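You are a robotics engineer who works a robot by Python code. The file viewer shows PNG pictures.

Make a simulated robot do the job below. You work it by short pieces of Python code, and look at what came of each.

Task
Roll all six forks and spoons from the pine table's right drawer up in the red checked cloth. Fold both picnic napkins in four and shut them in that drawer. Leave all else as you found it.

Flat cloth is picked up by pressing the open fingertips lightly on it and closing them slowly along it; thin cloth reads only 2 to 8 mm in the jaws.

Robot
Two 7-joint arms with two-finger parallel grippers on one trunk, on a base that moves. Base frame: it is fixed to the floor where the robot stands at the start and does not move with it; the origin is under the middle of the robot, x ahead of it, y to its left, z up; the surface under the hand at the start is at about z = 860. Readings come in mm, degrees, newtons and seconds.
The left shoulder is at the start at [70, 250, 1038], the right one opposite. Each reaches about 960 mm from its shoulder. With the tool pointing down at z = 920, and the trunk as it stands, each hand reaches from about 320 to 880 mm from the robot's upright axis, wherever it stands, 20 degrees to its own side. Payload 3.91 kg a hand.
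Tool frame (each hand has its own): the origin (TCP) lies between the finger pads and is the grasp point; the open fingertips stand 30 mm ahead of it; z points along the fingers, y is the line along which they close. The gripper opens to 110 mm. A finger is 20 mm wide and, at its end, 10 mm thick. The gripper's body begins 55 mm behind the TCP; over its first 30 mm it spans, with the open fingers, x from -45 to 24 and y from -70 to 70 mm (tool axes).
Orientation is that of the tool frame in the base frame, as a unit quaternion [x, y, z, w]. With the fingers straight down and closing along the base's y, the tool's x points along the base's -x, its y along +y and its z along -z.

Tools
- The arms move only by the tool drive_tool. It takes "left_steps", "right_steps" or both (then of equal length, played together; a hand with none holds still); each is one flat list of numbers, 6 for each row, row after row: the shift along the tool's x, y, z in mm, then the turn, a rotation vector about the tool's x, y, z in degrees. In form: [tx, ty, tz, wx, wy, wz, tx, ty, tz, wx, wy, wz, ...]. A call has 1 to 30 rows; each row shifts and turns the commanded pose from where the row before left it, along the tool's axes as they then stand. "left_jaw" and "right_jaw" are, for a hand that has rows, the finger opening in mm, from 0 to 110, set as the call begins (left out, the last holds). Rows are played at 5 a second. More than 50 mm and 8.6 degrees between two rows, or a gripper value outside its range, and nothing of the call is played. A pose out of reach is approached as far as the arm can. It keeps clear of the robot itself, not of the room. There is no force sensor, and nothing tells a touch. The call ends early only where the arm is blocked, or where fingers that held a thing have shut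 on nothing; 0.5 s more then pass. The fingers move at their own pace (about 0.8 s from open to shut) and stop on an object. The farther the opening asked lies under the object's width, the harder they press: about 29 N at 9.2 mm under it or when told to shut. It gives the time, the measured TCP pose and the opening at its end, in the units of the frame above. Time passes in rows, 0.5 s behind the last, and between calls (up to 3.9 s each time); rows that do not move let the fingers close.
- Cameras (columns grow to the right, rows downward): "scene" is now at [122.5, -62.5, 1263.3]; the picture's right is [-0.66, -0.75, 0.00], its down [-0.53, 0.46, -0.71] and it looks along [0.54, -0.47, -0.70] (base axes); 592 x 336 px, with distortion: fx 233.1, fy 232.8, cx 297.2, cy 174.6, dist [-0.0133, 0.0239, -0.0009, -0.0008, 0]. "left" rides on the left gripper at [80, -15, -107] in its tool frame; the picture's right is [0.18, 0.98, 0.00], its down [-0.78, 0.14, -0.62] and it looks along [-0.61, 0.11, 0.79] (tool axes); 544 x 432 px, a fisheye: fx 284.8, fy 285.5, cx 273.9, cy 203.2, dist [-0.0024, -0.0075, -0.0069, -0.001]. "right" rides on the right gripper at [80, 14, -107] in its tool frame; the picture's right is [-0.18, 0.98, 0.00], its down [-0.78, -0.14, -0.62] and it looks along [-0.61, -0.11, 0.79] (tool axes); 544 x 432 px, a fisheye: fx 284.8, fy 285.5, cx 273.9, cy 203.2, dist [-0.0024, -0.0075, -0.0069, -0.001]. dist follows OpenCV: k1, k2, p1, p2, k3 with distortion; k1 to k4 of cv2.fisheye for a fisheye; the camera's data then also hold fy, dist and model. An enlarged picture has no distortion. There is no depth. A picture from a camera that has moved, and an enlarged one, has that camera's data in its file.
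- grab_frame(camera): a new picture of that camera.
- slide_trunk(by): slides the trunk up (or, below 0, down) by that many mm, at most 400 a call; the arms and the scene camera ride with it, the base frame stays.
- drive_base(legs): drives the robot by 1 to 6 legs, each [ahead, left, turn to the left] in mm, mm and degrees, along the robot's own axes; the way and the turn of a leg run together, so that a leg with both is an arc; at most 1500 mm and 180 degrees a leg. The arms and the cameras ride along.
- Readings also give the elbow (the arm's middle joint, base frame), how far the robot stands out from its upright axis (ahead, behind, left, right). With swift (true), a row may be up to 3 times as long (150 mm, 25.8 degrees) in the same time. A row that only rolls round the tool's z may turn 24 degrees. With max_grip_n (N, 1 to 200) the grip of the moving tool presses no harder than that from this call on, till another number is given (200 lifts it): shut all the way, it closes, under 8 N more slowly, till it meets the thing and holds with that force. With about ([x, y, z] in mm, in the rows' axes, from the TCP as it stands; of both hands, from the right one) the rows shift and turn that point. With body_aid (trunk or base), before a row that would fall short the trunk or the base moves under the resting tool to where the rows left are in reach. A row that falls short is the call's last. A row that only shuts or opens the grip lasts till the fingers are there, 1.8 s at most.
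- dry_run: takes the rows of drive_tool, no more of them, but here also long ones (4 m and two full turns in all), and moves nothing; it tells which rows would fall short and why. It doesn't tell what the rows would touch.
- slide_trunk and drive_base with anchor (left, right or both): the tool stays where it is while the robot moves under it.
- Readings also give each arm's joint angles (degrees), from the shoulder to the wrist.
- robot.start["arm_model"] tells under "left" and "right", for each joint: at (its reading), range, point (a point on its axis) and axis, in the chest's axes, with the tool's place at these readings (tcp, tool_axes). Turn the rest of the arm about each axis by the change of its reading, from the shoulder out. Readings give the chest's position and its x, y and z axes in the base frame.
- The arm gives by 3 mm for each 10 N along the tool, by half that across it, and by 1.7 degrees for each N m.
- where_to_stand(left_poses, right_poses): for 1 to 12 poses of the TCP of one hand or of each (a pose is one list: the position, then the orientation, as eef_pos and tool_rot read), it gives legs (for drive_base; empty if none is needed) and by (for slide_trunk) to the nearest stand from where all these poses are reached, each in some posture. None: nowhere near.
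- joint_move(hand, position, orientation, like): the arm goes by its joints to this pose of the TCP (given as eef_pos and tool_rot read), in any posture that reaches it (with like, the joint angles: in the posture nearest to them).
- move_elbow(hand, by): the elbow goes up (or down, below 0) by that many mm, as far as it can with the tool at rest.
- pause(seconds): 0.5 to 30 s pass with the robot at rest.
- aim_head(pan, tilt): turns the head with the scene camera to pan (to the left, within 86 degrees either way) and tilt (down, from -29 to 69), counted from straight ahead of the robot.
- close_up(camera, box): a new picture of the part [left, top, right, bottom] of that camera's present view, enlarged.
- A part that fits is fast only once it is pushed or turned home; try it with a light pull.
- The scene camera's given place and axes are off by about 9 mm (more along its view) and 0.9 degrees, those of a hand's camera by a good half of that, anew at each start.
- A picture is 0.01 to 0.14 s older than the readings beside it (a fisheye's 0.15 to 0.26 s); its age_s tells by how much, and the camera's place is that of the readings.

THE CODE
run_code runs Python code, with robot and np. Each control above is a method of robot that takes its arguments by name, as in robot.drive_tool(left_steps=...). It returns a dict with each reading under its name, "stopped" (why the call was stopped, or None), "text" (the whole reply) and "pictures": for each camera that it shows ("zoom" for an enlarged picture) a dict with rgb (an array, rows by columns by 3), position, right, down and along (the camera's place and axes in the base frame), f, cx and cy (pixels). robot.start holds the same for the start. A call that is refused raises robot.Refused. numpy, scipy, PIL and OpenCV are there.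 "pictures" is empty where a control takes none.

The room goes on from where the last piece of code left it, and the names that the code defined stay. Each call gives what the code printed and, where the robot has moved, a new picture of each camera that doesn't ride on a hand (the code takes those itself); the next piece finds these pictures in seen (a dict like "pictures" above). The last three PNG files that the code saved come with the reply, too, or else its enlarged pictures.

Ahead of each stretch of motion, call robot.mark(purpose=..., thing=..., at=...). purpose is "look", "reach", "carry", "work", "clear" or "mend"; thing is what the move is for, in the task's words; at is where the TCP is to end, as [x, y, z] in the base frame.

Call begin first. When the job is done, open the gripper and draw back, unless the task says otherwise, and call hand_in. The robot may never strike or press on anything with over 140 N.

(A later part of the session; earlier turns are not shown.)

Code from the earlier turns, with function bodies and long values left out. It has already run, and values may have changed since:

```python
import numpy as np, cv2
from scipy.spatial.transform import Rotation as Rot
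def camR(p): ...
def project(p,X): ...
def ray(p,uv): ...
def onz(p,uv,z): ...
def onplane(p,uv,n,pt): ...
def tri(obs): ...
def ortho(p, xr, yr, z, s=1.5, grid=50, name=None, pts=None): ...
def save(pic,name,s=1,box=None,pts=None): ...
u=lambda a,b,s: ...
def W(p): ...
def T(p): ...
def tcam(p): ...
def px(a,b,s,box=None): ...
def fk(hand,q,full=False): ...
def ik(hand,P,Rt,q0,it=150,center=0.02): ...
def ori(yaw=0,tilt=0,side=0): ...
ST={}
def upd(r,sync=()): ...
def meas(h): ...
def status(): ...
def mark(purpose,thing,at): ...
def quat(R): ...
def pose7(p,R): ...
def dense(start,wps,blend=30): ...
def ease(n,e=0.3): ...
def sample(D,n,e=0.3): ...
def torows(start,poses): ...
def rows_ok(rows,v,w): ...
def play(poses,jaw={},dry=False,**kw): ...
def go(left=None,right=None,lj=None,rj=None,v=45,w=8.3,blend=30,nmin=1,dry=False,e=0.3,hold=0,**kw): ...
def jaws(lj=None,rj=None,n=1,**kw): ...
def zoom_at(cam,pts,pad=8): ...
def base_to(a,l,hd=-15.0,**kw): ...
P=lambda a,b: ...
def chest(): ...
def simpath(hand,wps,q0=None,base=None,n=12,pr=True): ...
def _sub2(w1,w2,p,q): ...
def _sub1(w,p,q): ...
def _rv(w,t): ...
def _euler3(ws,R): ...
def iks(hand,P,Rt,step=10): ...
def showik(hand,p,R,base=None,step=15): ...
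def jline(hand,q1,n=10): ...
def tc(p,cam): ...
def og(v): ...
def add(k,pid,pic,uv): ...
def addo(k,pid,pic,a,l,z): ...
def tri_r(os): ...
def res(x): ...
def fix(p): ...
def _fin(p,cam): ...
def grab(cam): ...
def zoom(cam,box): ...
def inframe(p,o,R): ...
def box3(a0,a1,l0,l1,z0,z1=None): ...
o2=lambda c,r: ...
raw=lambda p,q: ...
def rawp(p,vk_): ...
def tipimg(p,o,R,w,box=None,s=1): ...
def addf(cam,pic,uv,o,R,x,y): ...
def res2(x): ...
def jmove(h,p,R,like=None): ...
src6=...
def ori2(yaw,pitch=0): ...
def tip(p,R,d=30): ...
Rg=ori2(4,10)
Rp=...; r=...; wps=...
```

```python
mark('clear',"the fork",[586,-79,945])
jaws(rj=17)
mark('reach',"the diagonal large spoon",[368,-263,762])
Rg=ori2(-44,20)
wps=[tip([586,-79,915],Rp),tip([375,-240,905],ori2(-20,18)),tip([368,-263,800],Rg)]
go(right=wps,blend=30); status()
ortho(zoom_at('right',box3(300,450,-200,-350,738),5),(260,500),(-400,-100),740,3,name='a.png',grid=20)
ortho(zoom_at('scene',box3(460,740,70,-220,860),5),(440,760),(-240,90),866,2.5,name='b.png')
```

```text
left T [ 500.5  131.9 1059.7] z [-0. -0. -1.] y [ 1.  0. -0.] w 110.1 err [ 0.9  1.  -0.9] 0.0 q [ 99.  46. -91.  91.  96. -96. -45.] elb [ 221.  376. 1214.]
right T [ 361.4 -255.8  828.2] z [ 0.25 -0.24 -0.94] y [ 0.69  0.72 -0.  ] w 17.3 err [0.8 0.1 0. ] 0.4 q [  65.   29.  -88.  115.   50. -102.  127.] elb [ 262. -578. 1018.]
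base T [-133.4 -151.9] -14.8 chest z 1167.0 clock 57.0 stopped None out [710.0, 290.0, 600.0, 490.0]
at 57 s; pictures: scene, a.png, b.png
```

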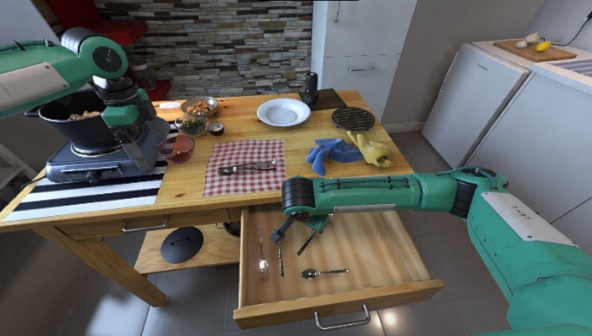

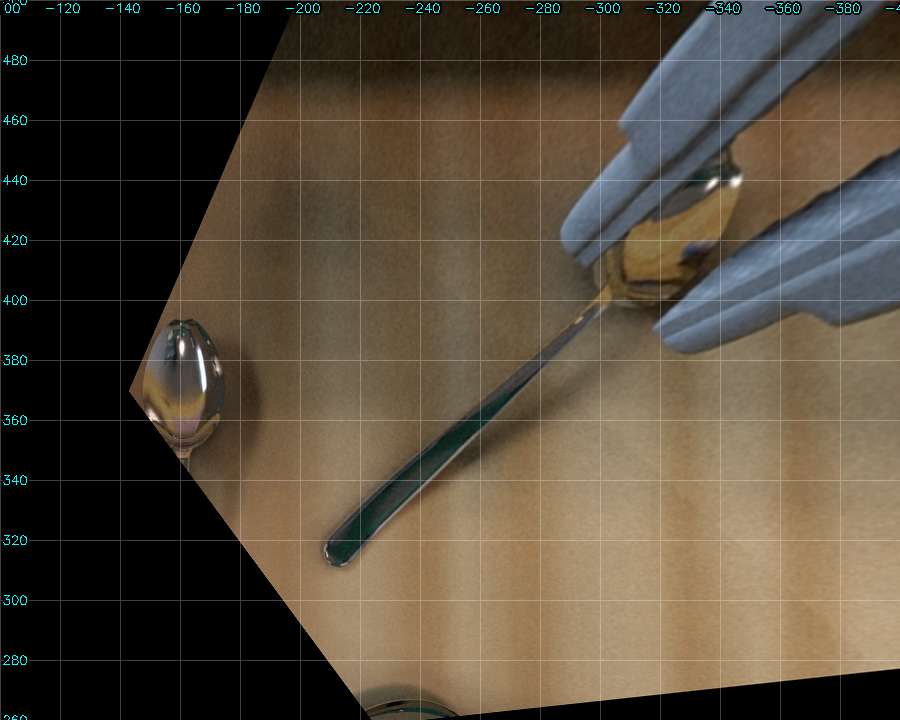

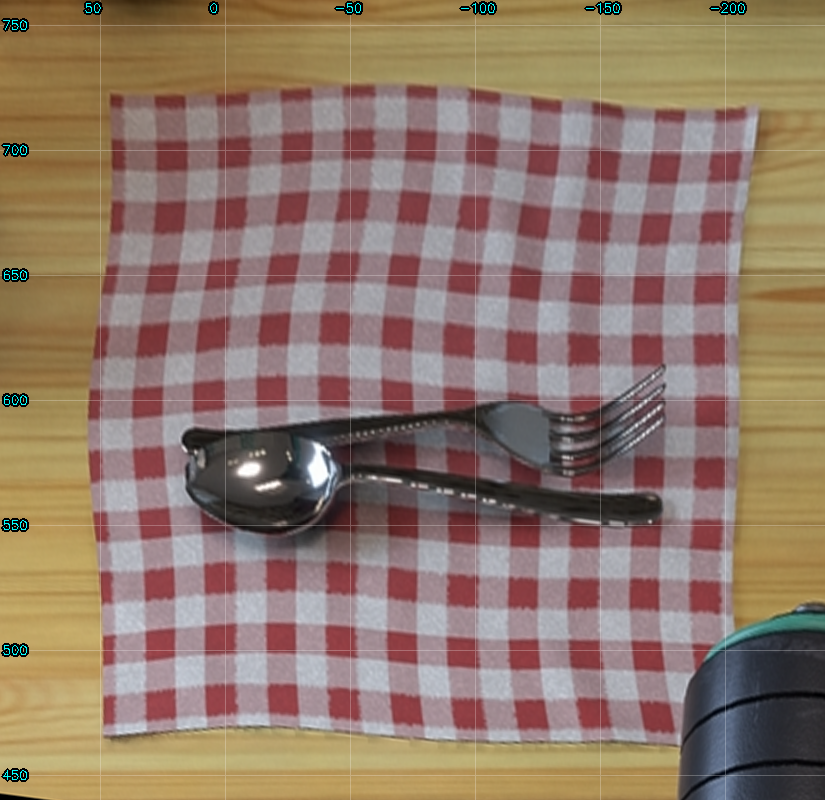

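```python
Rg=ori2(-45,20)
go(right=[tip([374,-271.5,734],Rg)],v=35,rj=28)
jaws(rj=0); status()
if ST['right_width']>3:
    mark('carry',"the second large spoon",[558,-96,908])
    Rp=ori2(90,20)
    wps=[tip([365,-263,775],Rg),tip([325,-225,860],ori2(-35,20)),tip([370,-170,920],ori2(0,20)),tip([558,-86,925],Rp),tip([558,-86,879],Rp)]
    r=go(right=wps,dry=True,blend=22)
    if 'every row' in r['text']:
        go(right=wps,blend=22); status()
        z=zoom_at('scene',box3(490,650,50,-200,860),5); save(z,'a.png',2)
        z=zoom_at('left',box3(500,640,40,-120,860),5); save(z,'b.png',1.3)
```

```text
left T [ 500.6  132.  1059.6] z [-0. -0. -1.] y [ 1.  0. -0.] w 110.1 err [ 1.  1. -1.] 0.0 q [ 99.  47. -91.  91.  96. -96. -45.] elb [ 220.  376. 1214.]
right T [ 366.8 -263.9  762.6] z [ 0.24 -0.24 -0.94] y [ 0.71  0.71 -0.  ] w 7.0 err [0.  0.4 0.4] 0.1 q [ 61.  29. -92. 109.  44. -96. 127.] elb [ 248. -580.  993.]
base T [-133.4 -151.9] -14.8 chest z 1167.7 clock 58.5 stopped None out [710.0, 290.0, 600.0, 490.0]
DRY every row is in reach
left T [ 500.5  132.3 1059.8] z [-0. -0. -1.] y [ 1.  0. -0.] w 110.1 err [ 0.9  1.4 -0.8] 0.0 q [ 99.  47. -91.  91.  96. -96. -45.] elb [ 219.  376. 1215.]
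right T [558.7 -95.7 907.3] z [-0.    0.34 -0.94] y [-1. -0. -0.] w 7.0 err [0.7 0.6 0.1] 0.1 q [ 79.  10. -84.  66.  90. -73. -37.] elb [ 326. -454. 1095.]
base T [-133.4 -151.9] -14.8 chest z 1167.8 clock 64.1 stopped None out [750.0, 290.0, 600.0, 380.0]
at 64 s; pictures: scene, a.png, b.png
```

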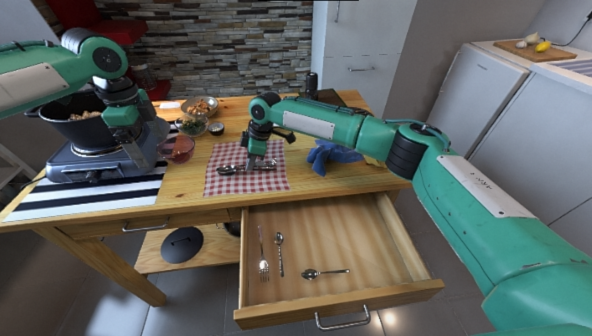

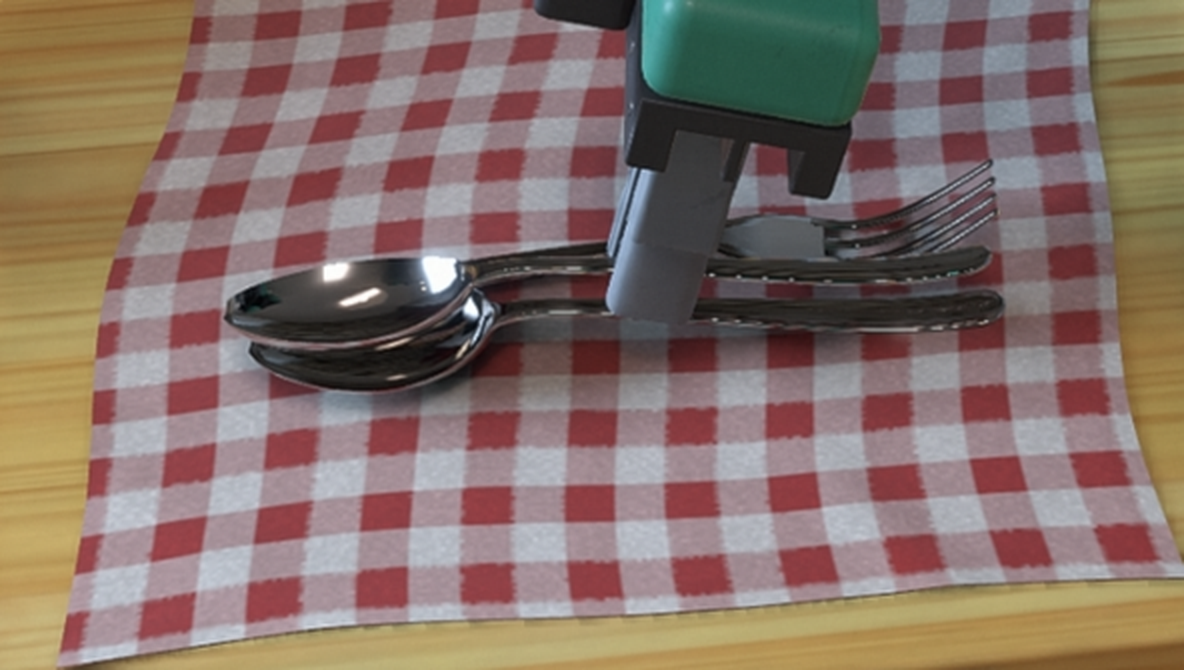

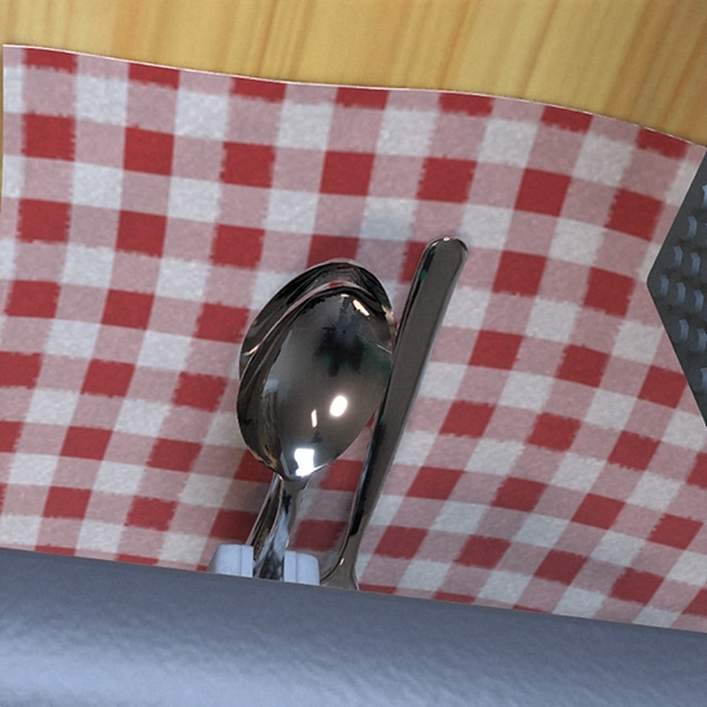

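```python
mark('clear',"the second large spoon",[558,-96,950])
jaws(rj=26)
mark('reach',"the fork at the drawer's left",[341,-104,762])
Rg=ori2(3,5)
wps=[tip([558,-86,918],Rp),tip([350,-108,912],ori2(20,8)),tip([338,-106,800],Rg)]
go(right=wps,blend=30); status()
ortho(zoom_at('right',box3(250,440,-60,-180,738),5),(220,460),(-280,-40),740,3,name='a.png',grid=20)
z=zoom_at('scene',box3(490,650,50,-200,860),5); save(z,'b.png',2)
z=zoom_at('left',box3(500,640,40,-120,860),5); save(z,'c.png',1.3)
```

```text
left T [ 500.6  132.5 1059.6] z [-0. -0. -1.] y [ 1.  0. -0.] w 110.1 err [ 0.9  1.5 -1. ] 0.0 q [ 99.  47. -91.  91.  96. -96. -45.] elb [ 220.  376. 1214.]
right T [ 335.5 -106.2  829.7] z [ 0.09  0.   -1.  ] y [-0.05  1.   -0.  ] w 26.1 err [ 0.1 -0.  -0.2] 0.2 q [ 76.  14. -97. 105.  68. -84.  91.] elb [ 317. -475. 1068.]
base T [-133.4 -151.9] -14.8 chest z 1167.0 clock 68.2 stopped None out [710.0, 290.0, 600.0, 390.0]
at 68 s; pictures: scene, a.png, b.png, c.png
```

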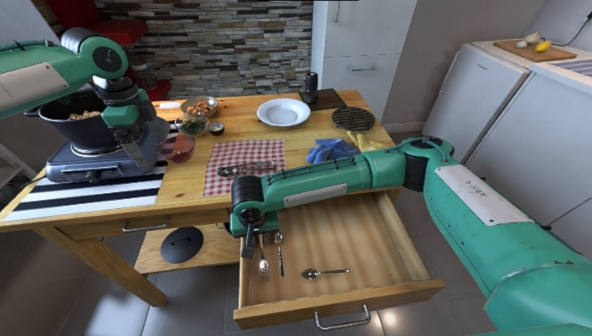

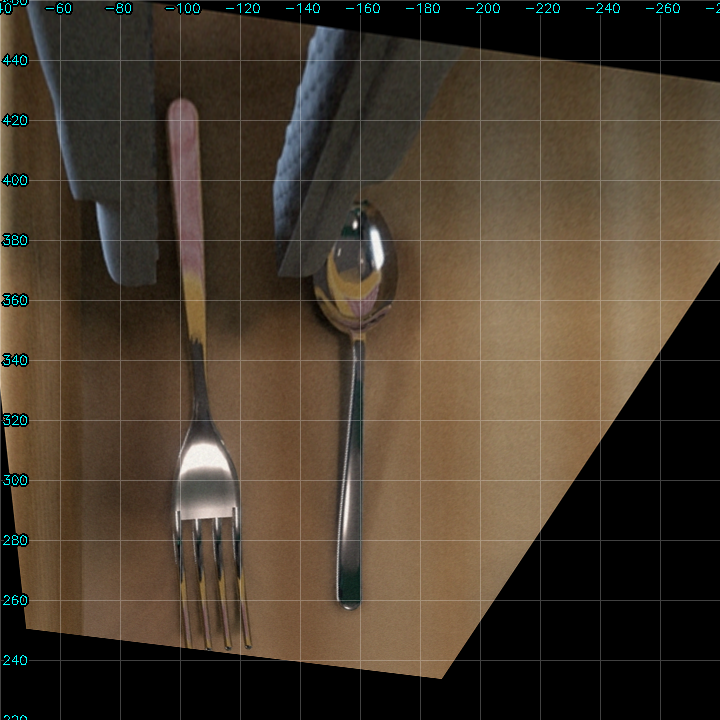

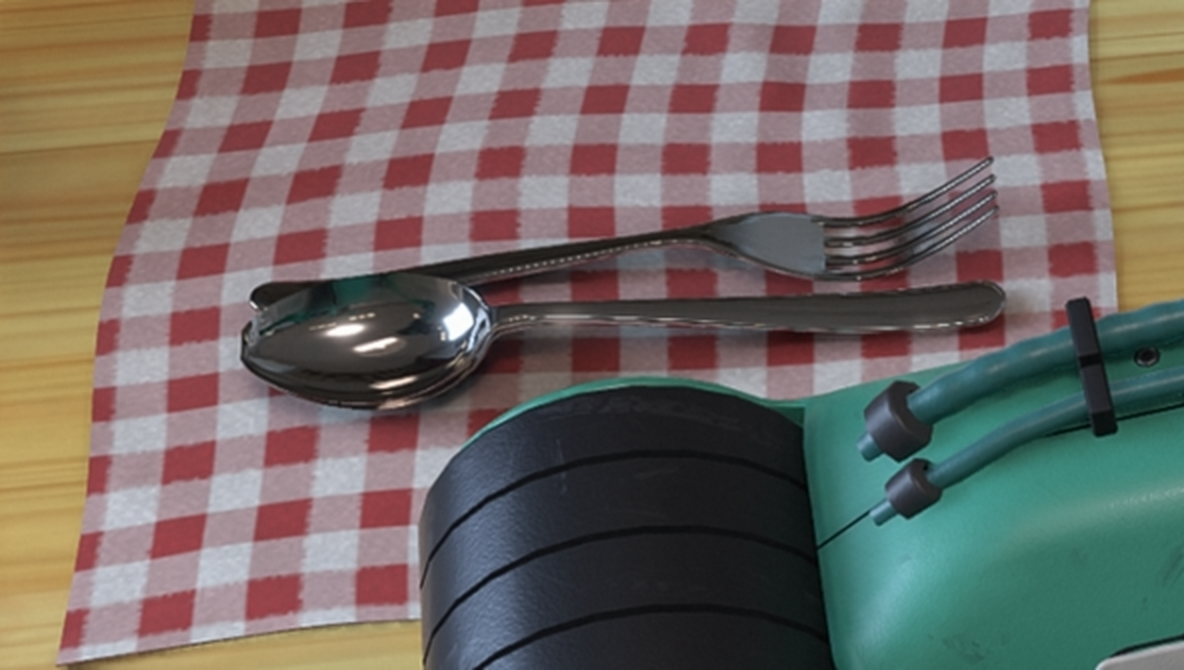

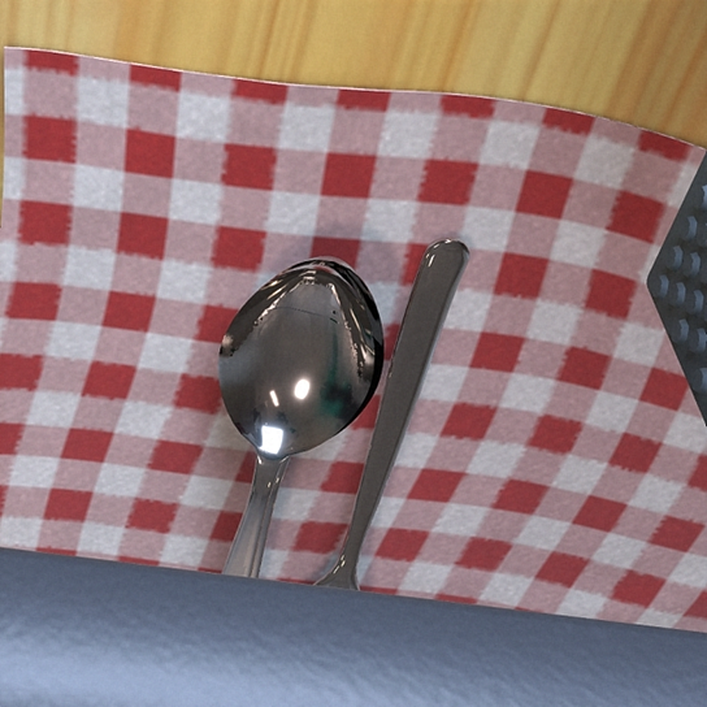

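```python
go(right=[tip([340,-105.3,733],Rg)],v=35)
jaws(rj=0); status()
if ST['right_width']>3:
    mark('carry',"the second fork",[586,-82,906])
    Rp=ori2(90,5)
    wps=[tip([325,-110,790],Rg),tip([320,-115,895],ori2(8,5)),tip([450,-95,925],ori2(55,5)),tip([586,-79,920],Rp),tip([586,-79,876],Rp)]
    r=go(right=wps,dry=True,blend=22)
    if 'every row' in r['text']:
        go(right=wps,blend=22); status()
        z=zoom_at('scene',box3(490,650,50,-200,860),5); save(z,'a.png',2)
        z=zoom_at('left',box3(500,640,40,-120,860),5); save(z,'b.png',1.3)
```

```text
left T [ 500.5  132.4 1059.8] z [-0. -0. -1.] y [ 1.  0. -0.] w 110.1 err [ 0.8  1.5 -0.8] 0.0 q [ 99.  47. -91.  91.  96. -96. -45.] elb [ 220.  376. 1215.]
right T [ 337.3 -105.8  762.9] z [ 0.09  0.   -1.  ] y [-0.05  1.   -0.  ] w 6.2 err [-0.1 -0.4  0. ] 0.1 q [  71.   13. -101.  100.   63.  -79.   89.] elb [ 307. -469. 1034.]
base T [-133.4 -151.9] -14.8 chest z 1168.2 clock 69.5 stopped None out [710.0, 290.0, 600.0, 380.0]
DRY every row is in reach
left T [ 500.5  132.3 1060.1] z [-0. -0. -1.] y [ 1.  0. -0.] w 110.1 err [ 0.9  1.4 -0.5] 0.0 q [ 99.  47. -91.  91.  96. -96. -45.] elb [ 219.  376. 1215.]
right T [586.4 -81.3 906.3] z [-0.    0.09 -1.  ] y [-1.  0.  0.] w 6.2 err [0.4 0.3 0.4] 0.2 q [ 83.  -1. -89.  49.  87. -83. -39.] elb [ 333. -373. 1123.]
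base T [-133.4 -151.9] -14.8 chest z 1167.7 clock 73.7 stopped None out [780.0, 290.0, 600.0, 310.0]
at 74 s; pictures: scene, a.png, b.png
```

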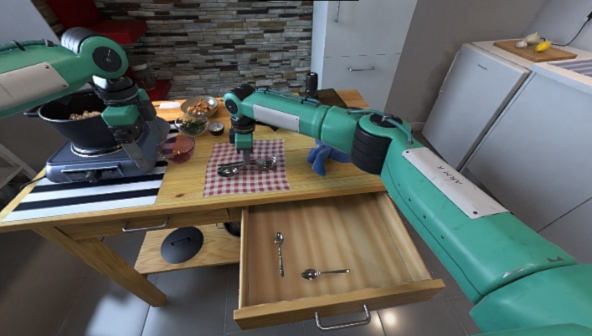

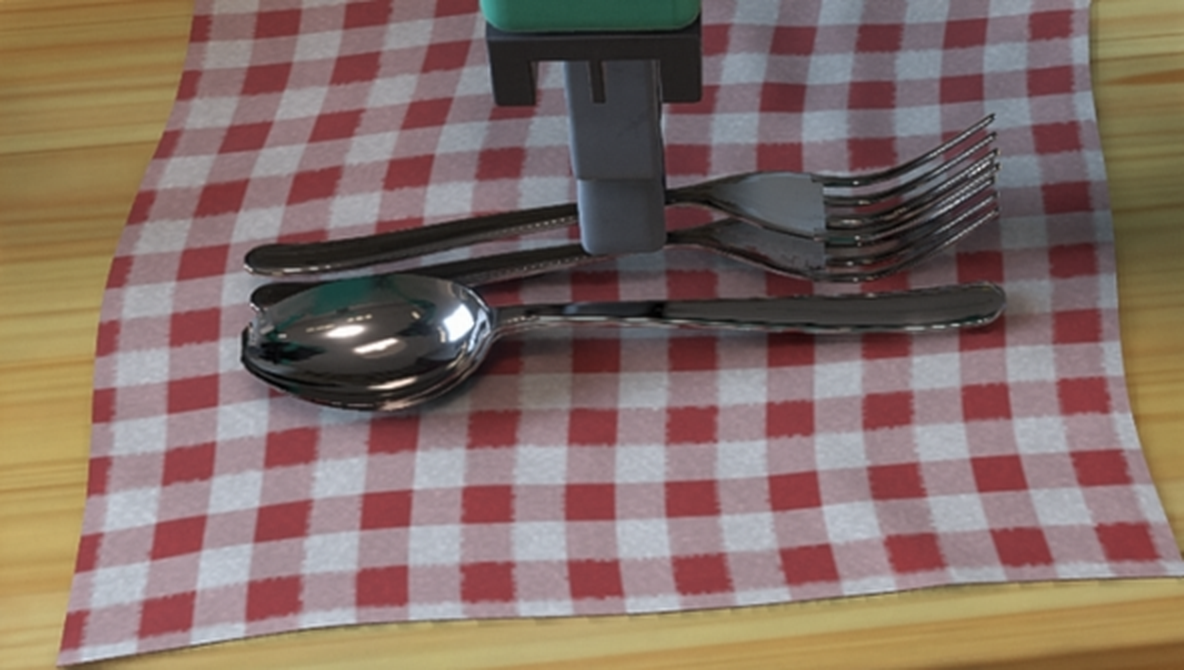

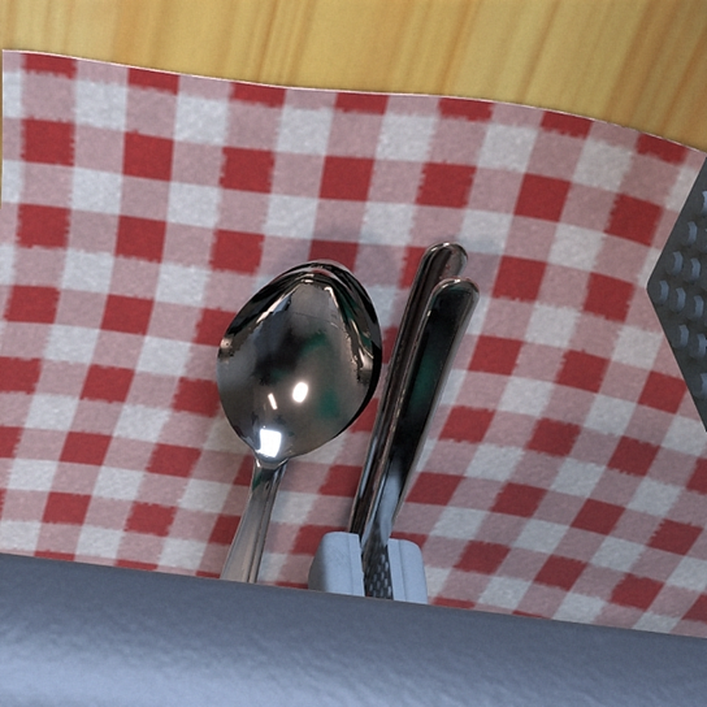

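```python
mark('clear',"the second fork",[586,-82,945])
jaws(rj=26)
mark('reach',"the first small spoon",[330,-158,760])
Rg=ori2(-1,0)
wps=[tip([586,-79,915],Rp),tip([345,-150,910],ori2(15,0)),tip([330,-158.5,790],Rg),tip([330,-158.3,730.5],Rg)]
go(right=wps,blend=30,v=42)
jaws(rj=0); status()
z=zoom_at('scene',box3(490,650,50,-200,860),5); save(z,'a.png',2)
z=zoom_at('left',box3(500,640,40,-120,860),5); save(z,'b.png',1.3)
ortho(zoom_at('right',box3(240,400,-120,-360,738),5),(200,420),(-380,-100),736,3,name='c.png',grid=20)
```

```text
left T [ 500.5  132.3 1059.9] z [-0. -0. -1.] y [ 1.  0. -0.] w 110.1 err [ 0.9  1.4 -0.7] 0.0 q [ 99.  47. -91.  91.  96. -96. -45.] elb [ 220.  376. 1214.]
right T [ 329.7 -158.8  761.2] z [-0.  0. -1.] y [0.02 1.   0.  ] w 5.0 err [-0.3 -0.5  0.7] 0.3 q [  70.   20. -100.  104.   67.  -78.   89.] elb [ 294. -521. 1034.]
base T [-133.4 -151.9] -14.8 chest z 1167.0 clock 78.8 stopped None out [710.0, 290.0, 600.0, 440.0]
at 79 s; pictures: scene, a.png, b.png, c.png
```

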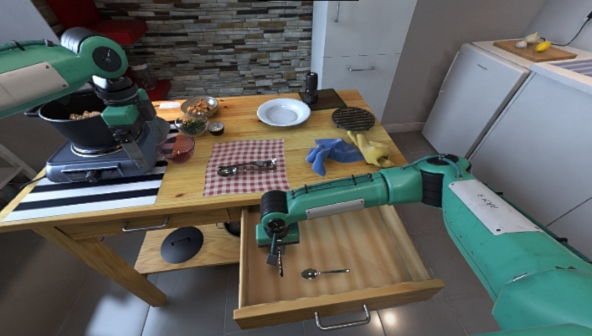

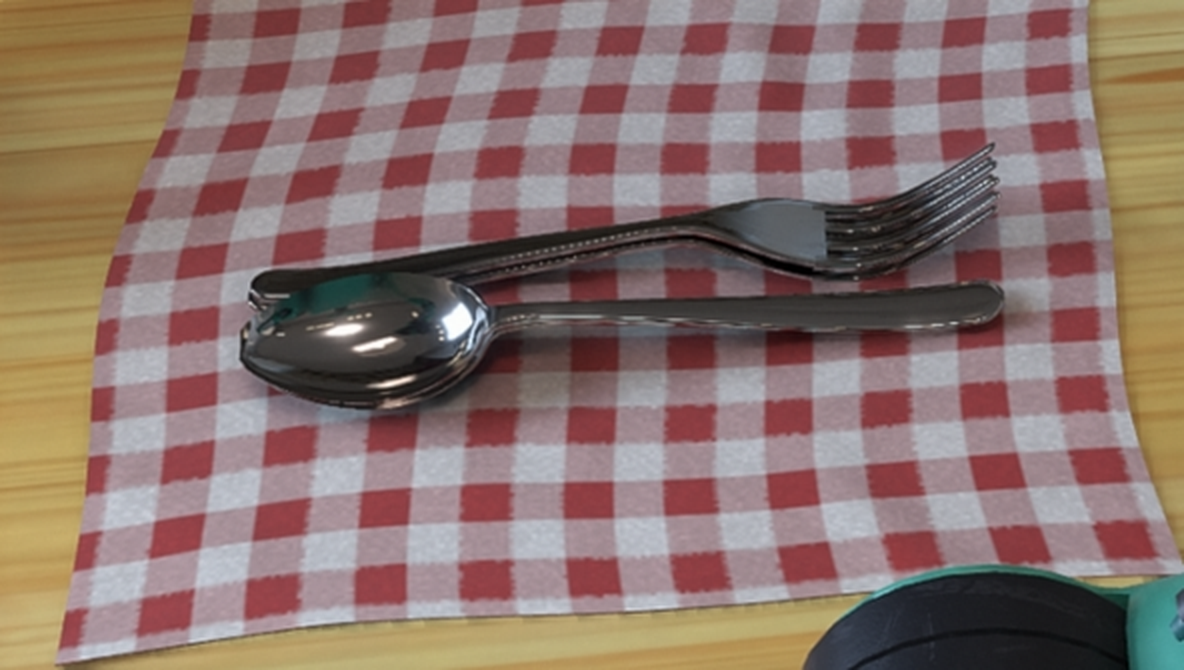

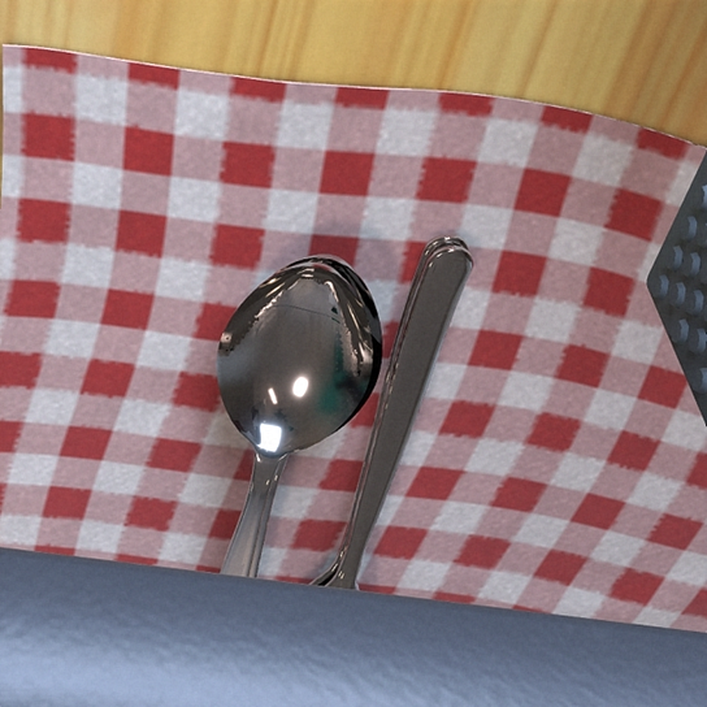

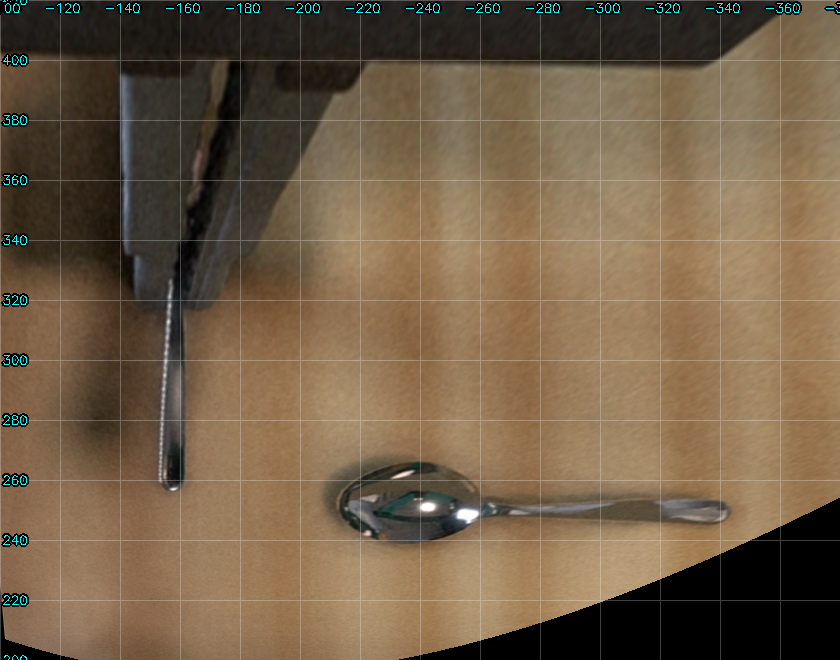

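```python
mark('carry',"the first small spoon",[558,-62,910])
Rp=ori2(93,0)
wps=[tip([330,-155,800],Rg),tip([340,-145,895],ori2(10,0)),tip([450,-100,925],ori2(60,0)),tip([558,-62,920],Rp),tip([558,-62,880],Rp)]
go(right=wps,blend=22); status()
z=zoom_at('left',box3(500,640,40,-120,860),5); save(z,'a.png',1.3)
mark('clear',"the first small spoon",[558,-62,945])
jaws(rj=26)
mark('reach',"the second small spoon",[251,-281,760])
Rg=ori2(89.5,0)
wps=[tip([558,-62,915],Rp),tip([380,-210,905],Rg),tip([253,-281,815],Rg),tip([251,-281,730.5],Rg)]
r=go(right=wps,dry=True,blend=22)
if 'every row' in r['text']:
    go(right=wps,blend=25,v=42)
    jaws(rj=0); status()
z=zoom_at('scene',box3(490,650,50,-200,860),5); save(z,'b.png',2)
z=zoom_at('left',box3(500,640,40,-120,860),5); save(z,'c.png',1.3)
```

```text
left T [ 500.3  132.2 1060. ] z [-0. -0. -1.] y [ 1.  0. -0.] w 110.1 err [ 0.7  1.2 -0.6] 0.0 q [ 99.  47. -91.  91.  96. -96. -45.] elb [ 220.  376. 1215.]
right T [558.7 -62.4 910.5] z [ 0.  0. -1.] y [-1.   -0.05 -0.  ] w 5.0 err [ 0.7 -0.4  0.5] 0.1 q [ 85.  -3. -91.  53.  86. -86. -37.] elb [ 333. -360. 1132.]
base T [-133.4 -151.9] -14.8 chest z 1168.7 clock 82.9 stopped None out [750.0, 290.0, 600.0, 310.0]
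DRY every row is in reach
left T [ 500.4  131.7 1060.2] z [-0. -0. -1.] y [ 1.  0. -0.] w 110.1 err [ 0.7  0.7 -0.4] 0.0 q [ 99.  46. -91.  91.  96. -96. -45.] elb [ 220.  376. 1214.]
right T [ 251.4 -281.2  760.9] z [-0. -0. -1.] y [-1.    0.01  0.  ] w 5.0 err [ 0.4 -0.2  0.4] 0.2 q [  69.   39. -105.  124.   60.  -77.    1.] elb [ 235. -639. 1048.]
base T [-133.4 -151.9] -14.8 chest z 1167.8 clock 88.2 stopped None out [710.0, 290.0, 600.0, 560.0]
at 88 s; pictures: scene, a.png, b.png, c.png
```

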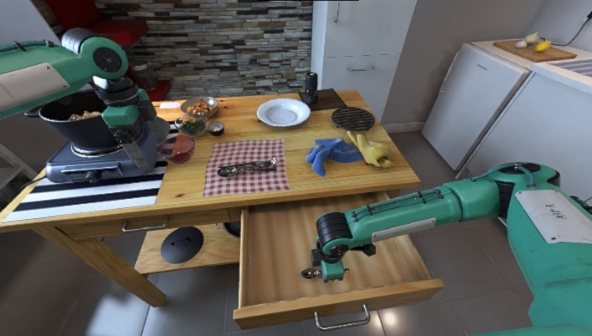

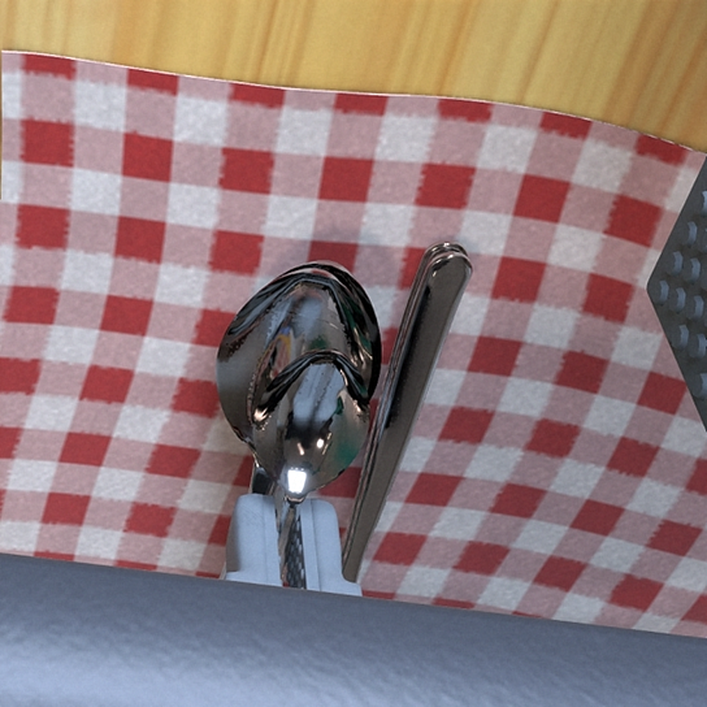

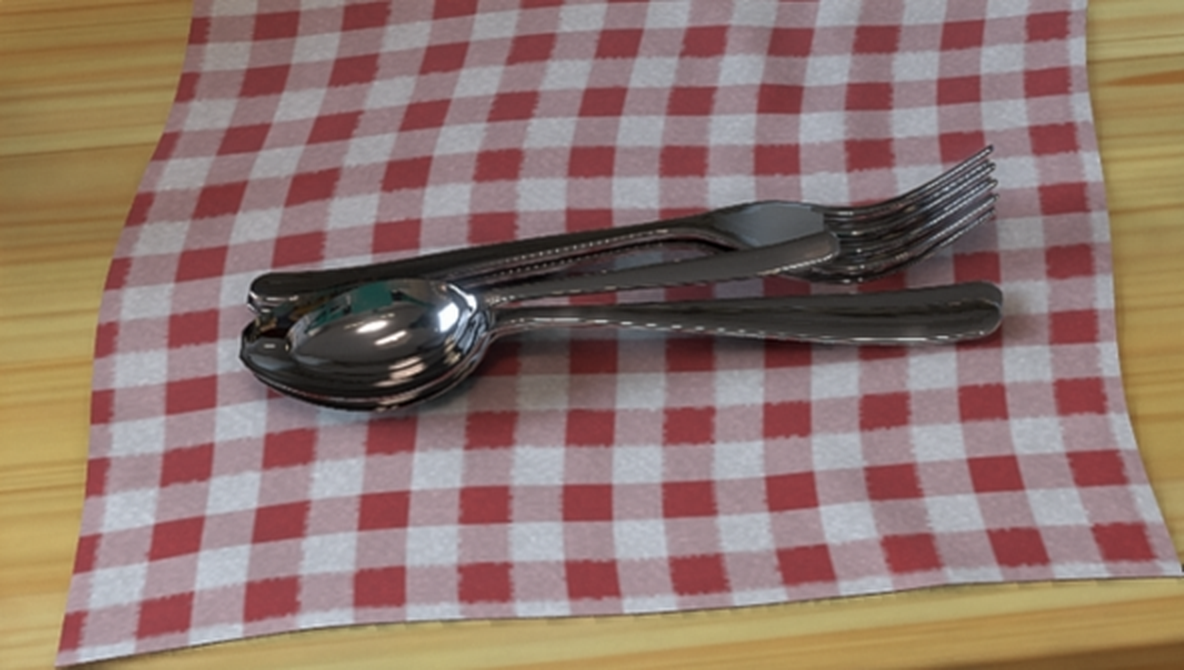

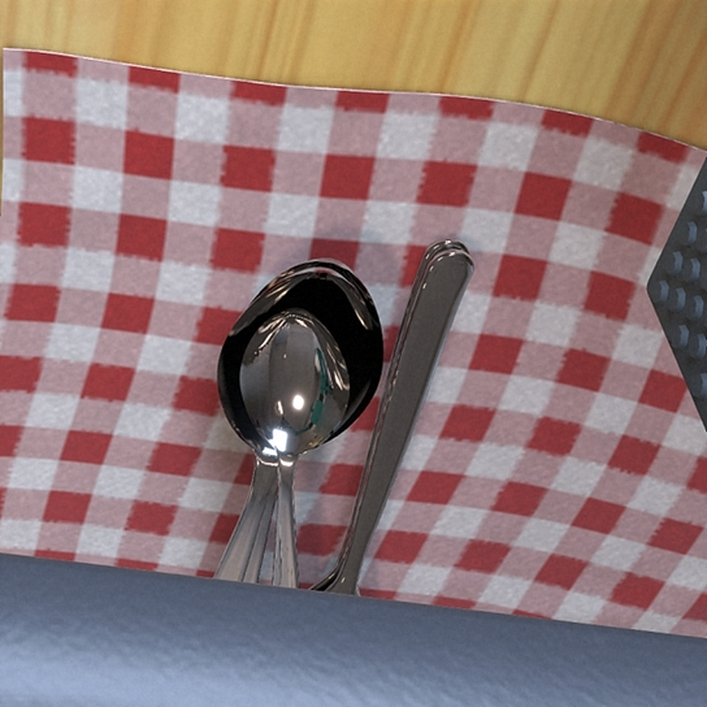

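```python
mark('carry',"the second small spoon",[560,-66,913])
Rp=ori2(95,0)
wps=[tip([255,-281,810],Rg),tip([350,-230,905],Rg),tip([560,-66,925],Rp),tip([560,-66,883],Rp)]
go(right=wps,blend=25); status()
mark('clear',"the second small spoon",[560,-66,945])
jaws(rj=24)
z=zoom_at('left',box3(500,640,40,-120,860),5); save(z,'a.png',1.3)
Rq=ori2(90,0)
showik('right',[150,-200,835],Rq,step=30); showik('right',[278,-200,835],Rq,step=30)
for zt_ in (1168,1260):
    print('trunk',zt_)
    for t,p in ((30,[560,-140,890]),(-45,[590,-140,900]),(-60,[595,-140,900]),(-70,[595,-140,910])): showik('right',p,ori(90,t),[0,-78,zt_],15)
```

```text
left T [ 500.1  132.2 1059.4] z [-0. -0. -1.] y [ 1.  0. -0.] w 110.1 err [ 0.5  1.3 -1.2] 0.0 q [ 99.  47. -91.  91.  96. -96. -45.] elb [ 219.  375. 1215.]
right T [560.6 -65.3 912.8] z [-0. -0. -1.] y [-1.   -0.08  0.  ] w 5.0 err [ 0.6  0.7 -0.2] 0.2 q [ 85.  -3. -92.  53.  87. -86. -39.] elb [ 333. -361. 1133.]
base T [-133.4 -151.9] -14.8 chest z 1167.6 clock 91.6 stopped None out [760.0, 290.0, 600.0, 310.0]
right [150, -200, 835] n 8
   sw 60 [  48.   25.  -83.  137.   54. -108.   13.] m 7 elb [ 216. -550.  924.]
   sw 60 [  48.   25.  -83.  137. -126.  108. -167.] m 5 elb [ 216. -550.  924.]
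   sw 90 [  77.   22. -109.  137.   65.  -83.   28.] m 7 elb [ 305. -532. 1080.]
   sw 90 [  77.   22. -109.  137. -115.   83. -152.] m 7 elb [ 305. -532. 1080.]
   sw 120 [ 102.    9. -129.  137.   69.  -56.   40.] m 7 elb [ 330. -446. 1236.]
   sw 120 [ 102.    9. -129.  137. -111.   56. -140.] m 7 elb [ 330. -446. 1236.]
   sw 150 [ 120.  -10. -143.  137.   66.  -30.   56.] m 4 elb [ 285. -314. 1351.]
   sw 150 [ 120.  -10. -143.  137. -114.   30. -124.] m 4 elb [ 285. -314. 1351.]
right [278, -200, 835] n 6
   sw 60 [  50.   26.  -71.  120.   58. -106.   -6.] m 9 elb [ 223. -555.  935.]
   sw 90 [  78.   28. -101.  120.   72.  -81.    5.] m 24 elb [ 292. -565. 1087.]
   sw 120 [ 102.   17. -127.  120.   83.  -55.   11.] m 20 elb [ 319. -500. 1239.]
   sw 120 [ 102.   17. -127.  120.  -97.   55. -169.] m 3 elb [ 319. -500. 1239.]
   sw 150 [ 119.   -1. -146.  120.   96.  -28.   12.] m 1 elb [ 295. -377. 1350.]
   sw 150 [ 119.   -1. -146.  120.  -84.   28. -168.] m 1 elb [ 295. -377. 1350.]
trunk 1168
right [560, -140, 890] n 20
   sw -15 [  15.  -20.  -16.  114.  -24. -103.  -85.] m 3 elb [ 186. -182.  815.]
   sw -15 [ 15. -20. -16. 114. 156. 103.  95.] m 3 elb [ 186. -182.  815.]
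   sw 0 [  20.   -9.  -23.  114.  -13. -107.  -72.] m 8 elb [ 217. -256.  805.]
   sw 15 [  25.    2.  -32.  114.   -1. -109.  -58.] m 6 elb [ 254. -327.  815.]
   sw 30 [  32.   11.  -42.  114.   11. -108.  -45.] m 7 elb [ 292. -392.  845.]
   sw 45 [  42.   20.  -53.  114.   22. -104.  -32.] m 11 elb [ 331. -445.  893.]
   sw 45 [  42.   20.  -53.  114. -158.  104.  148.] m 6 elb [ 331. -445.  893.]
   sw 60 [ 53.  26. -66. 114.  32. -98. -20.] m 17 elb [ 367. -483.  955.]
   sw 60 [  53.   26.  -66.  114. -148.   98.  160.] m 12 elb [ 367. -483.  955.]
   sw 75 [ 66.  29. -81. 114.  40. -91.  -9.] m 24 elb [ 397. -503. 1028.]
   sw 75 [  66.   29.  -81.  114. -140.   91.  171.] m 1 elb [ 397. -503. 1028.]
   sw 90 [ 80.  29. -97. 114.  47. -82.   0.] m 30 elb [ 420. -504. 1105.]
   sw 105 [  93.   26. -112.  114.   53.  -72.    9.] m 30 elb [ 434. -486. 1183.]
   sw 105 [  93.   26. -112.  114. -127.   72. -171.] m 1 elb [ 434. -486. 1183.]
   sw 120 [ 105.   20. -125.  114.   57.  -61.   17.] m 22 elb [ 438. -450. 1256.]
   sw 120 [ 105.   20. -125.  114. -123.   61. -163.] m 9 elb [ 438. -450. 1256.]
   sw 135 [ 114.   12. -137.  114.   60.  -50.   25.] m 10 elb [ 431. -398. 1318.]
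   sw 135 [ 114.   12. -137.  114. -120.   50. -155.] m 10 elb [ 431. -398. 1318.]
   sw 150 [ 122.    3. -147.  114.   60.  -39.   35.] m 0 elb [ 416. -335. 1366.]
   sw 150 [ 122.    3. -147.  114. -120.   39. -145.] m 0 elb [ 416. -335. 1366.]
right [590, -140, 900] n 8
   sw 90 [  80.   12.  -93.   57.  117. -112.  -41.] m 3 elb [ 456. -388. 1099.]
   sw 90 [ 80.  12. -93.  57. -63. 112. 139.] m 3 elb [ 456. -388. 1099.]
   sw 105 [  87.   10. -108.   57.  129. -105.  -45.] m 10 elb [ 463. -380. 1141.]
   sw 105 [  87.   10. -108.   57.  -51.  105.  135.] m 10 elb [ 463. -380. 1141.]
   sw 120 [  93.    8. -122.   57.  141. -100.  -50.] m 15 elb [ 466. -362. 1180.]
   sw 120 [  93.    8. -122.   57.  -39.  100.  130.] m 15 elb [ 466. -362. 1180.]
   sw 135 [  98.    3. -136.   57.  153.  -96.  -56.] m 11 elb [ 465. -335. 1213.]
   sw 135 [  98.    3. -136.   57.  -27.   96.  124.] m 11 elb [ 465. -335. 1213.]
right [595, -140, 900] n 0
right [595, -140, 910] n 0
trunk 1260
right [560, -140, 890] n 17
   sw -15 [  8. -17. -16. 108. -21. -90. -81.] m 6 elb [ 141. -206.  886.]
   sw -15 [  8. -17. -16. 108. 159.  90.  99.] m 5 elb [ 141. -206.  886.]
   sw 0 [ 12.  -6. -24. 108. -12. -94. -69.] m 17 elb [ 170. -278.  877.]
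   sw 15 [ 18.   4. -34. 108.  -3. -96. -56.] m 19 elb [ 207. -346.  886.]
   sw 30 [ 25.  13. -44. 108.   6. -95. -44.] m 20 elb [ 249. -406.  913.]
   sw 45 [ 35.  21. -57. 108.  16. -93. -31.] m 22 elb [ 293. -453.  956.]
   sw 60 [ 46.  26. -71. 108.  24. -89. -20.] m 26 elb [ 337. -485. 1012.]
   sw 60 [  46.   26.  -71.  108. -156.   89.  160.] m 8 elb [ 337. -485. 1012.]
   sw 75 [ 59.  28. -86. 108.  31. -83.  -8.] m 32 elb [ 378. -499. 1078.]
   sw 75 [  59.   28.  -86.  108. -149.   83.  172.] m 0 elb [ 378. -499. 1078.]
   sw 90 [  72.   28. -102.  108.   38.  -76.    2.] m 36 elb [ 412. -495. 1148.]
   sw 105 [  84.   24. -116.  108.   43.  -68.   12.] m 31 elb [ 437. -471. 1218.]
   sw 105 [  84.   24. -116.  108. -137.   68. -168.] m 4 elb [ 437. -471. 1218.]
   sw 120 [  95.   18. -130.  108.   46.  -59.   22.] m 17 elb [ 453. -431. 1283.]
   sw 120 [  95.   18. -130.  108. -134.   59. -158.] m 14 elb [ 453. -431. 1283.]
   sw 135 [ 103.    9. -141.  108.   48.  -49.   33.] m 6 elb [ 456. -377. 1339.]
   sw 135 [ 103.    9. -141.  108. -132.   49. -147.] m 6 elb [ 456. -377. 1339.]
right [590, -140, 900] n 10
   sw 75 [  67.    8.  -80.   48.   99. -114.  -46.] m 1 elb [ 436. -360. 1109.]
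   sw 75 [ 67.   8. -80.  48. -81. 114. 134.] m 1 elb [ 436. -360. 1109.]
   sw 90 [  73.    8.  -95.   48.  112. -108.  -48.] m 7 elb [ 448. -362. 1143.]
   sw 90 [ 73.   8. -95.  48. -68. 108. 132.] m 7 elb [ 448. -362. 1143.]
   sw 105 [  79.    7. -109.   48.  125. -102.  -51.] m 13 elb [ 457. -354. 1177.]
   sw 105 [  79.    7. -109.   48.  -55.  102.  129.] m 13 elb [ 457. -354. 1177.]
   sw 120 [  84.    4. -124.   48.  137.  -97.  -55.] m 18 elb [ 464. -338. 1208.]
   sw 120 [  84.    4. -124.   48.  -43.   97.  125.] m 18 elb [ 464. -338. 1208.]
   sw 135 [  88.    0. -138.   48.  151.  -94.  -60.] m 9 elb [ 466. -314. 1235.]
   sw 135 [  88.    0. -138.   48.  -29.   94.  120.] m 9 elb [ 466. -314. 1235.]
right [595, -140, 900] n 0
right [595, -140, 910] n 0
at 93 s; pictures: scene, a.png
```

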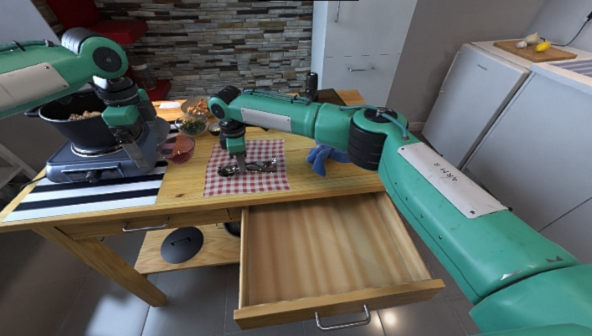

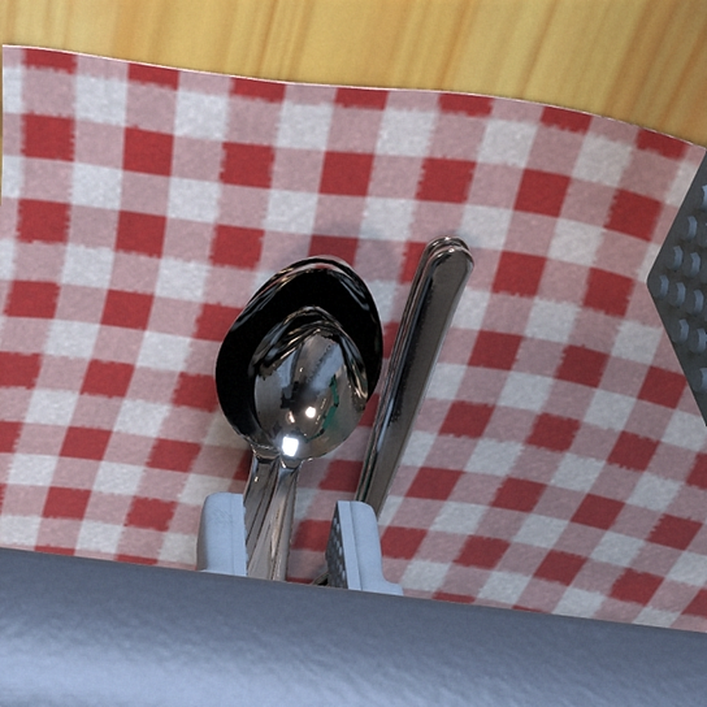

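```python
mark('reach',"the right drawer's front",[172,-200,836])
wps=[([560,-66,950],Rp),([330,-165,945],Rq),([172,-200,895],Rq),([172,-200,836],Rq)]
r=go(right=wps+[([314,-200,836],Rq)],dry=True,blend=25)
if 'every row' in r['text']:
    go(right=[([560,-66,945],Rp)],v=40,e=0)
    go(right=wps[1:],rj=100,blend=25); status()
    save(zoom_at('scene',box3(100,250,-100,-300,800,850),5),'a.png',1.5)
    save(zoom_at('scene',box3(490,650,50,-200,860),5),'b.png',2)
```

```text
DRY every row is in reach
left T [ 500.2  132.1 1059.7] z [-0. -0. -1.] y [ 1.  0. -0.] w 110.1 err [ 0.5  1.1 -0.9] 0.0 q [ 99.  46. -91.  91.  96. -96. -45.] elb [ 220.  376. 1214.]
right T [ 172.1 -200.   836.5] z [-0.  0. -1.] y [-1. -0.  0.] w 99.8 err [0.1 0.  0.5] 0.1 q [  75.   24. -104.  134.   66.  -85.   23.] elb [ 294. -548. 1065.]
base T [-133.4 -151.9] -14.8 chest z 1167.2 clock 97.1 stopped None out [710.0, 290.0, 600.0, 470.0]
at 97 s; pictures: scene, a.png, b.png
```

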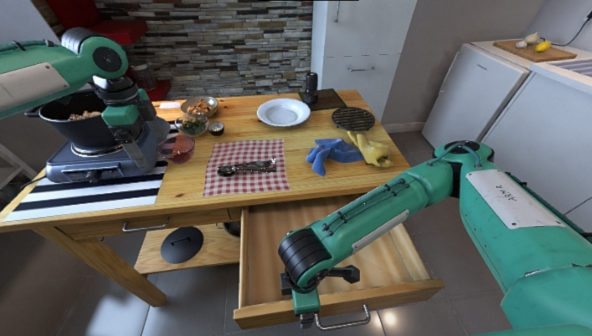

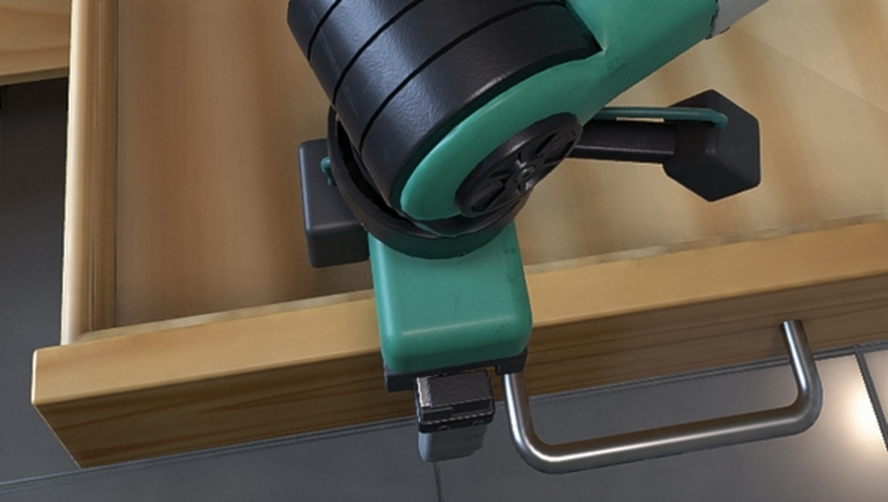

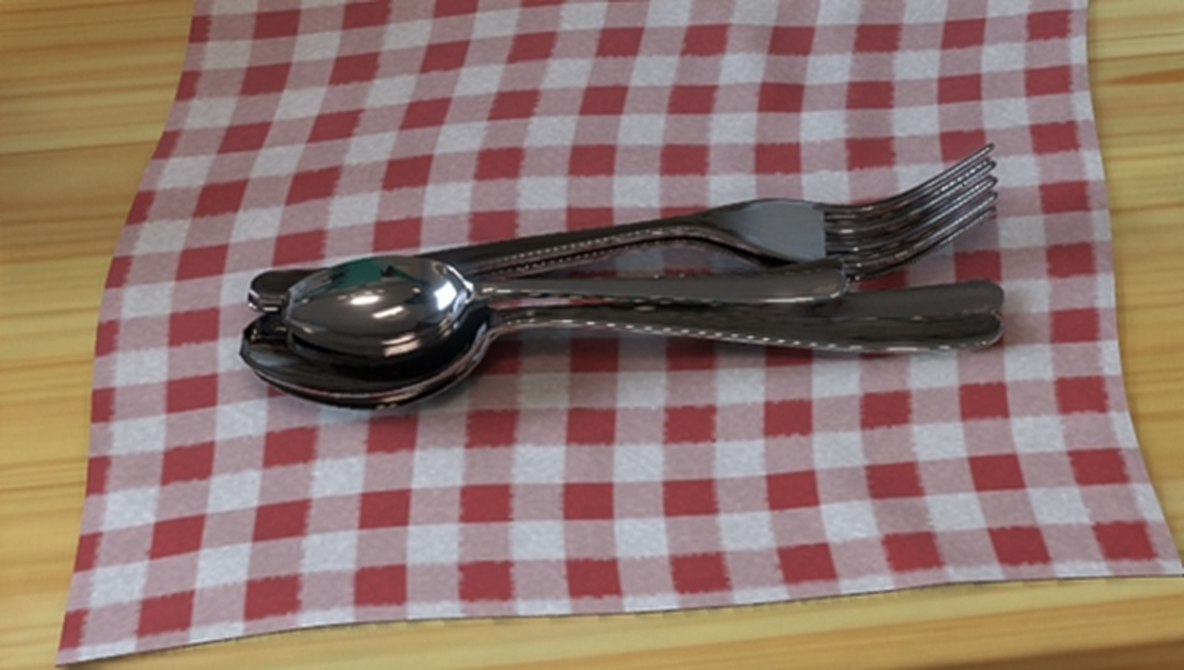

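```python
mark('work',"the right drawer",[314,-200,836])
go(right=[([314,-200,836],Rq)],v=22); status()
mark('reach',"the red checked cloth's near edge",[494,-152,890])
RL_=ori2(-90,0)
wl=[([360,-82,950],RL_)]; wr=[([308,-202,870],Rq),([325,-222,930],Rq),([360,-226,950],Rq)]
r=go(left=wl,right=wr,dry=True,blend=15)
if 'every row' in r['text']:
    go(right=wr[:1],v=40,e=0)
    go(left=wl,right=wr[1:],blend=20,lj=38,rj=38); status()
    save(zoom_at('scene',box3(200,450,-30,-550,800,850),5),'a.png',1.5)
```

```text
left T [ 500.1  132.1 1060.2] z [-0. -0. -1.] y [ 1.  0. -0.] w 110.1 err [ 0.5  1.2 -0.4] 0.0 q [ 99.  46. -91.  91.  96. -96. -45.] elb [ 220.  376. 1214.]
right T [ 311.3 -199.7  835.5] z [-0.01  0.   -1.  ] y [-1.   -0.    0.01] w 101.8 err [-2.7  0.3 -0.5] 0.5 q [  79.   27. -100.  115.   74.  -80.    0.] elb [ 293. -565. 1093.]
base T [-133.4 -151.9] -14.8 chest z 1167.6 clock 99.4 stopped None out [710.0, 290.0, 600.0, 480.0]
DRY every row is in reach
left T [360.3 -81.6 949.1] z [ 0.  0. -1.] y [ 1. -0.  0.] w 38.6 err [ 0.3  0.4 -0.9] 0.2 q [ 91.  30. -95. 113.  88. -86.  -7.] elb [ 291.  282. 1170.]
right T [ 360.9 -226.6  950.3] z [ 0. -0. -1.] y [-1. -0. -0.] w 38.1 err [ 0.9 -0.6  0.3] 0.1 q [ 89.  31. -93. 114.  88. -87.  -7.] elb [ 289. -591. 1160.]
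base T [-133.4 -151.9] -14.8 chest z 1167.0 clock 102.5 stopped None out [550.0, 290.0, 500.0, 510.0]
at 102 s; pictures: scene, a.png
```

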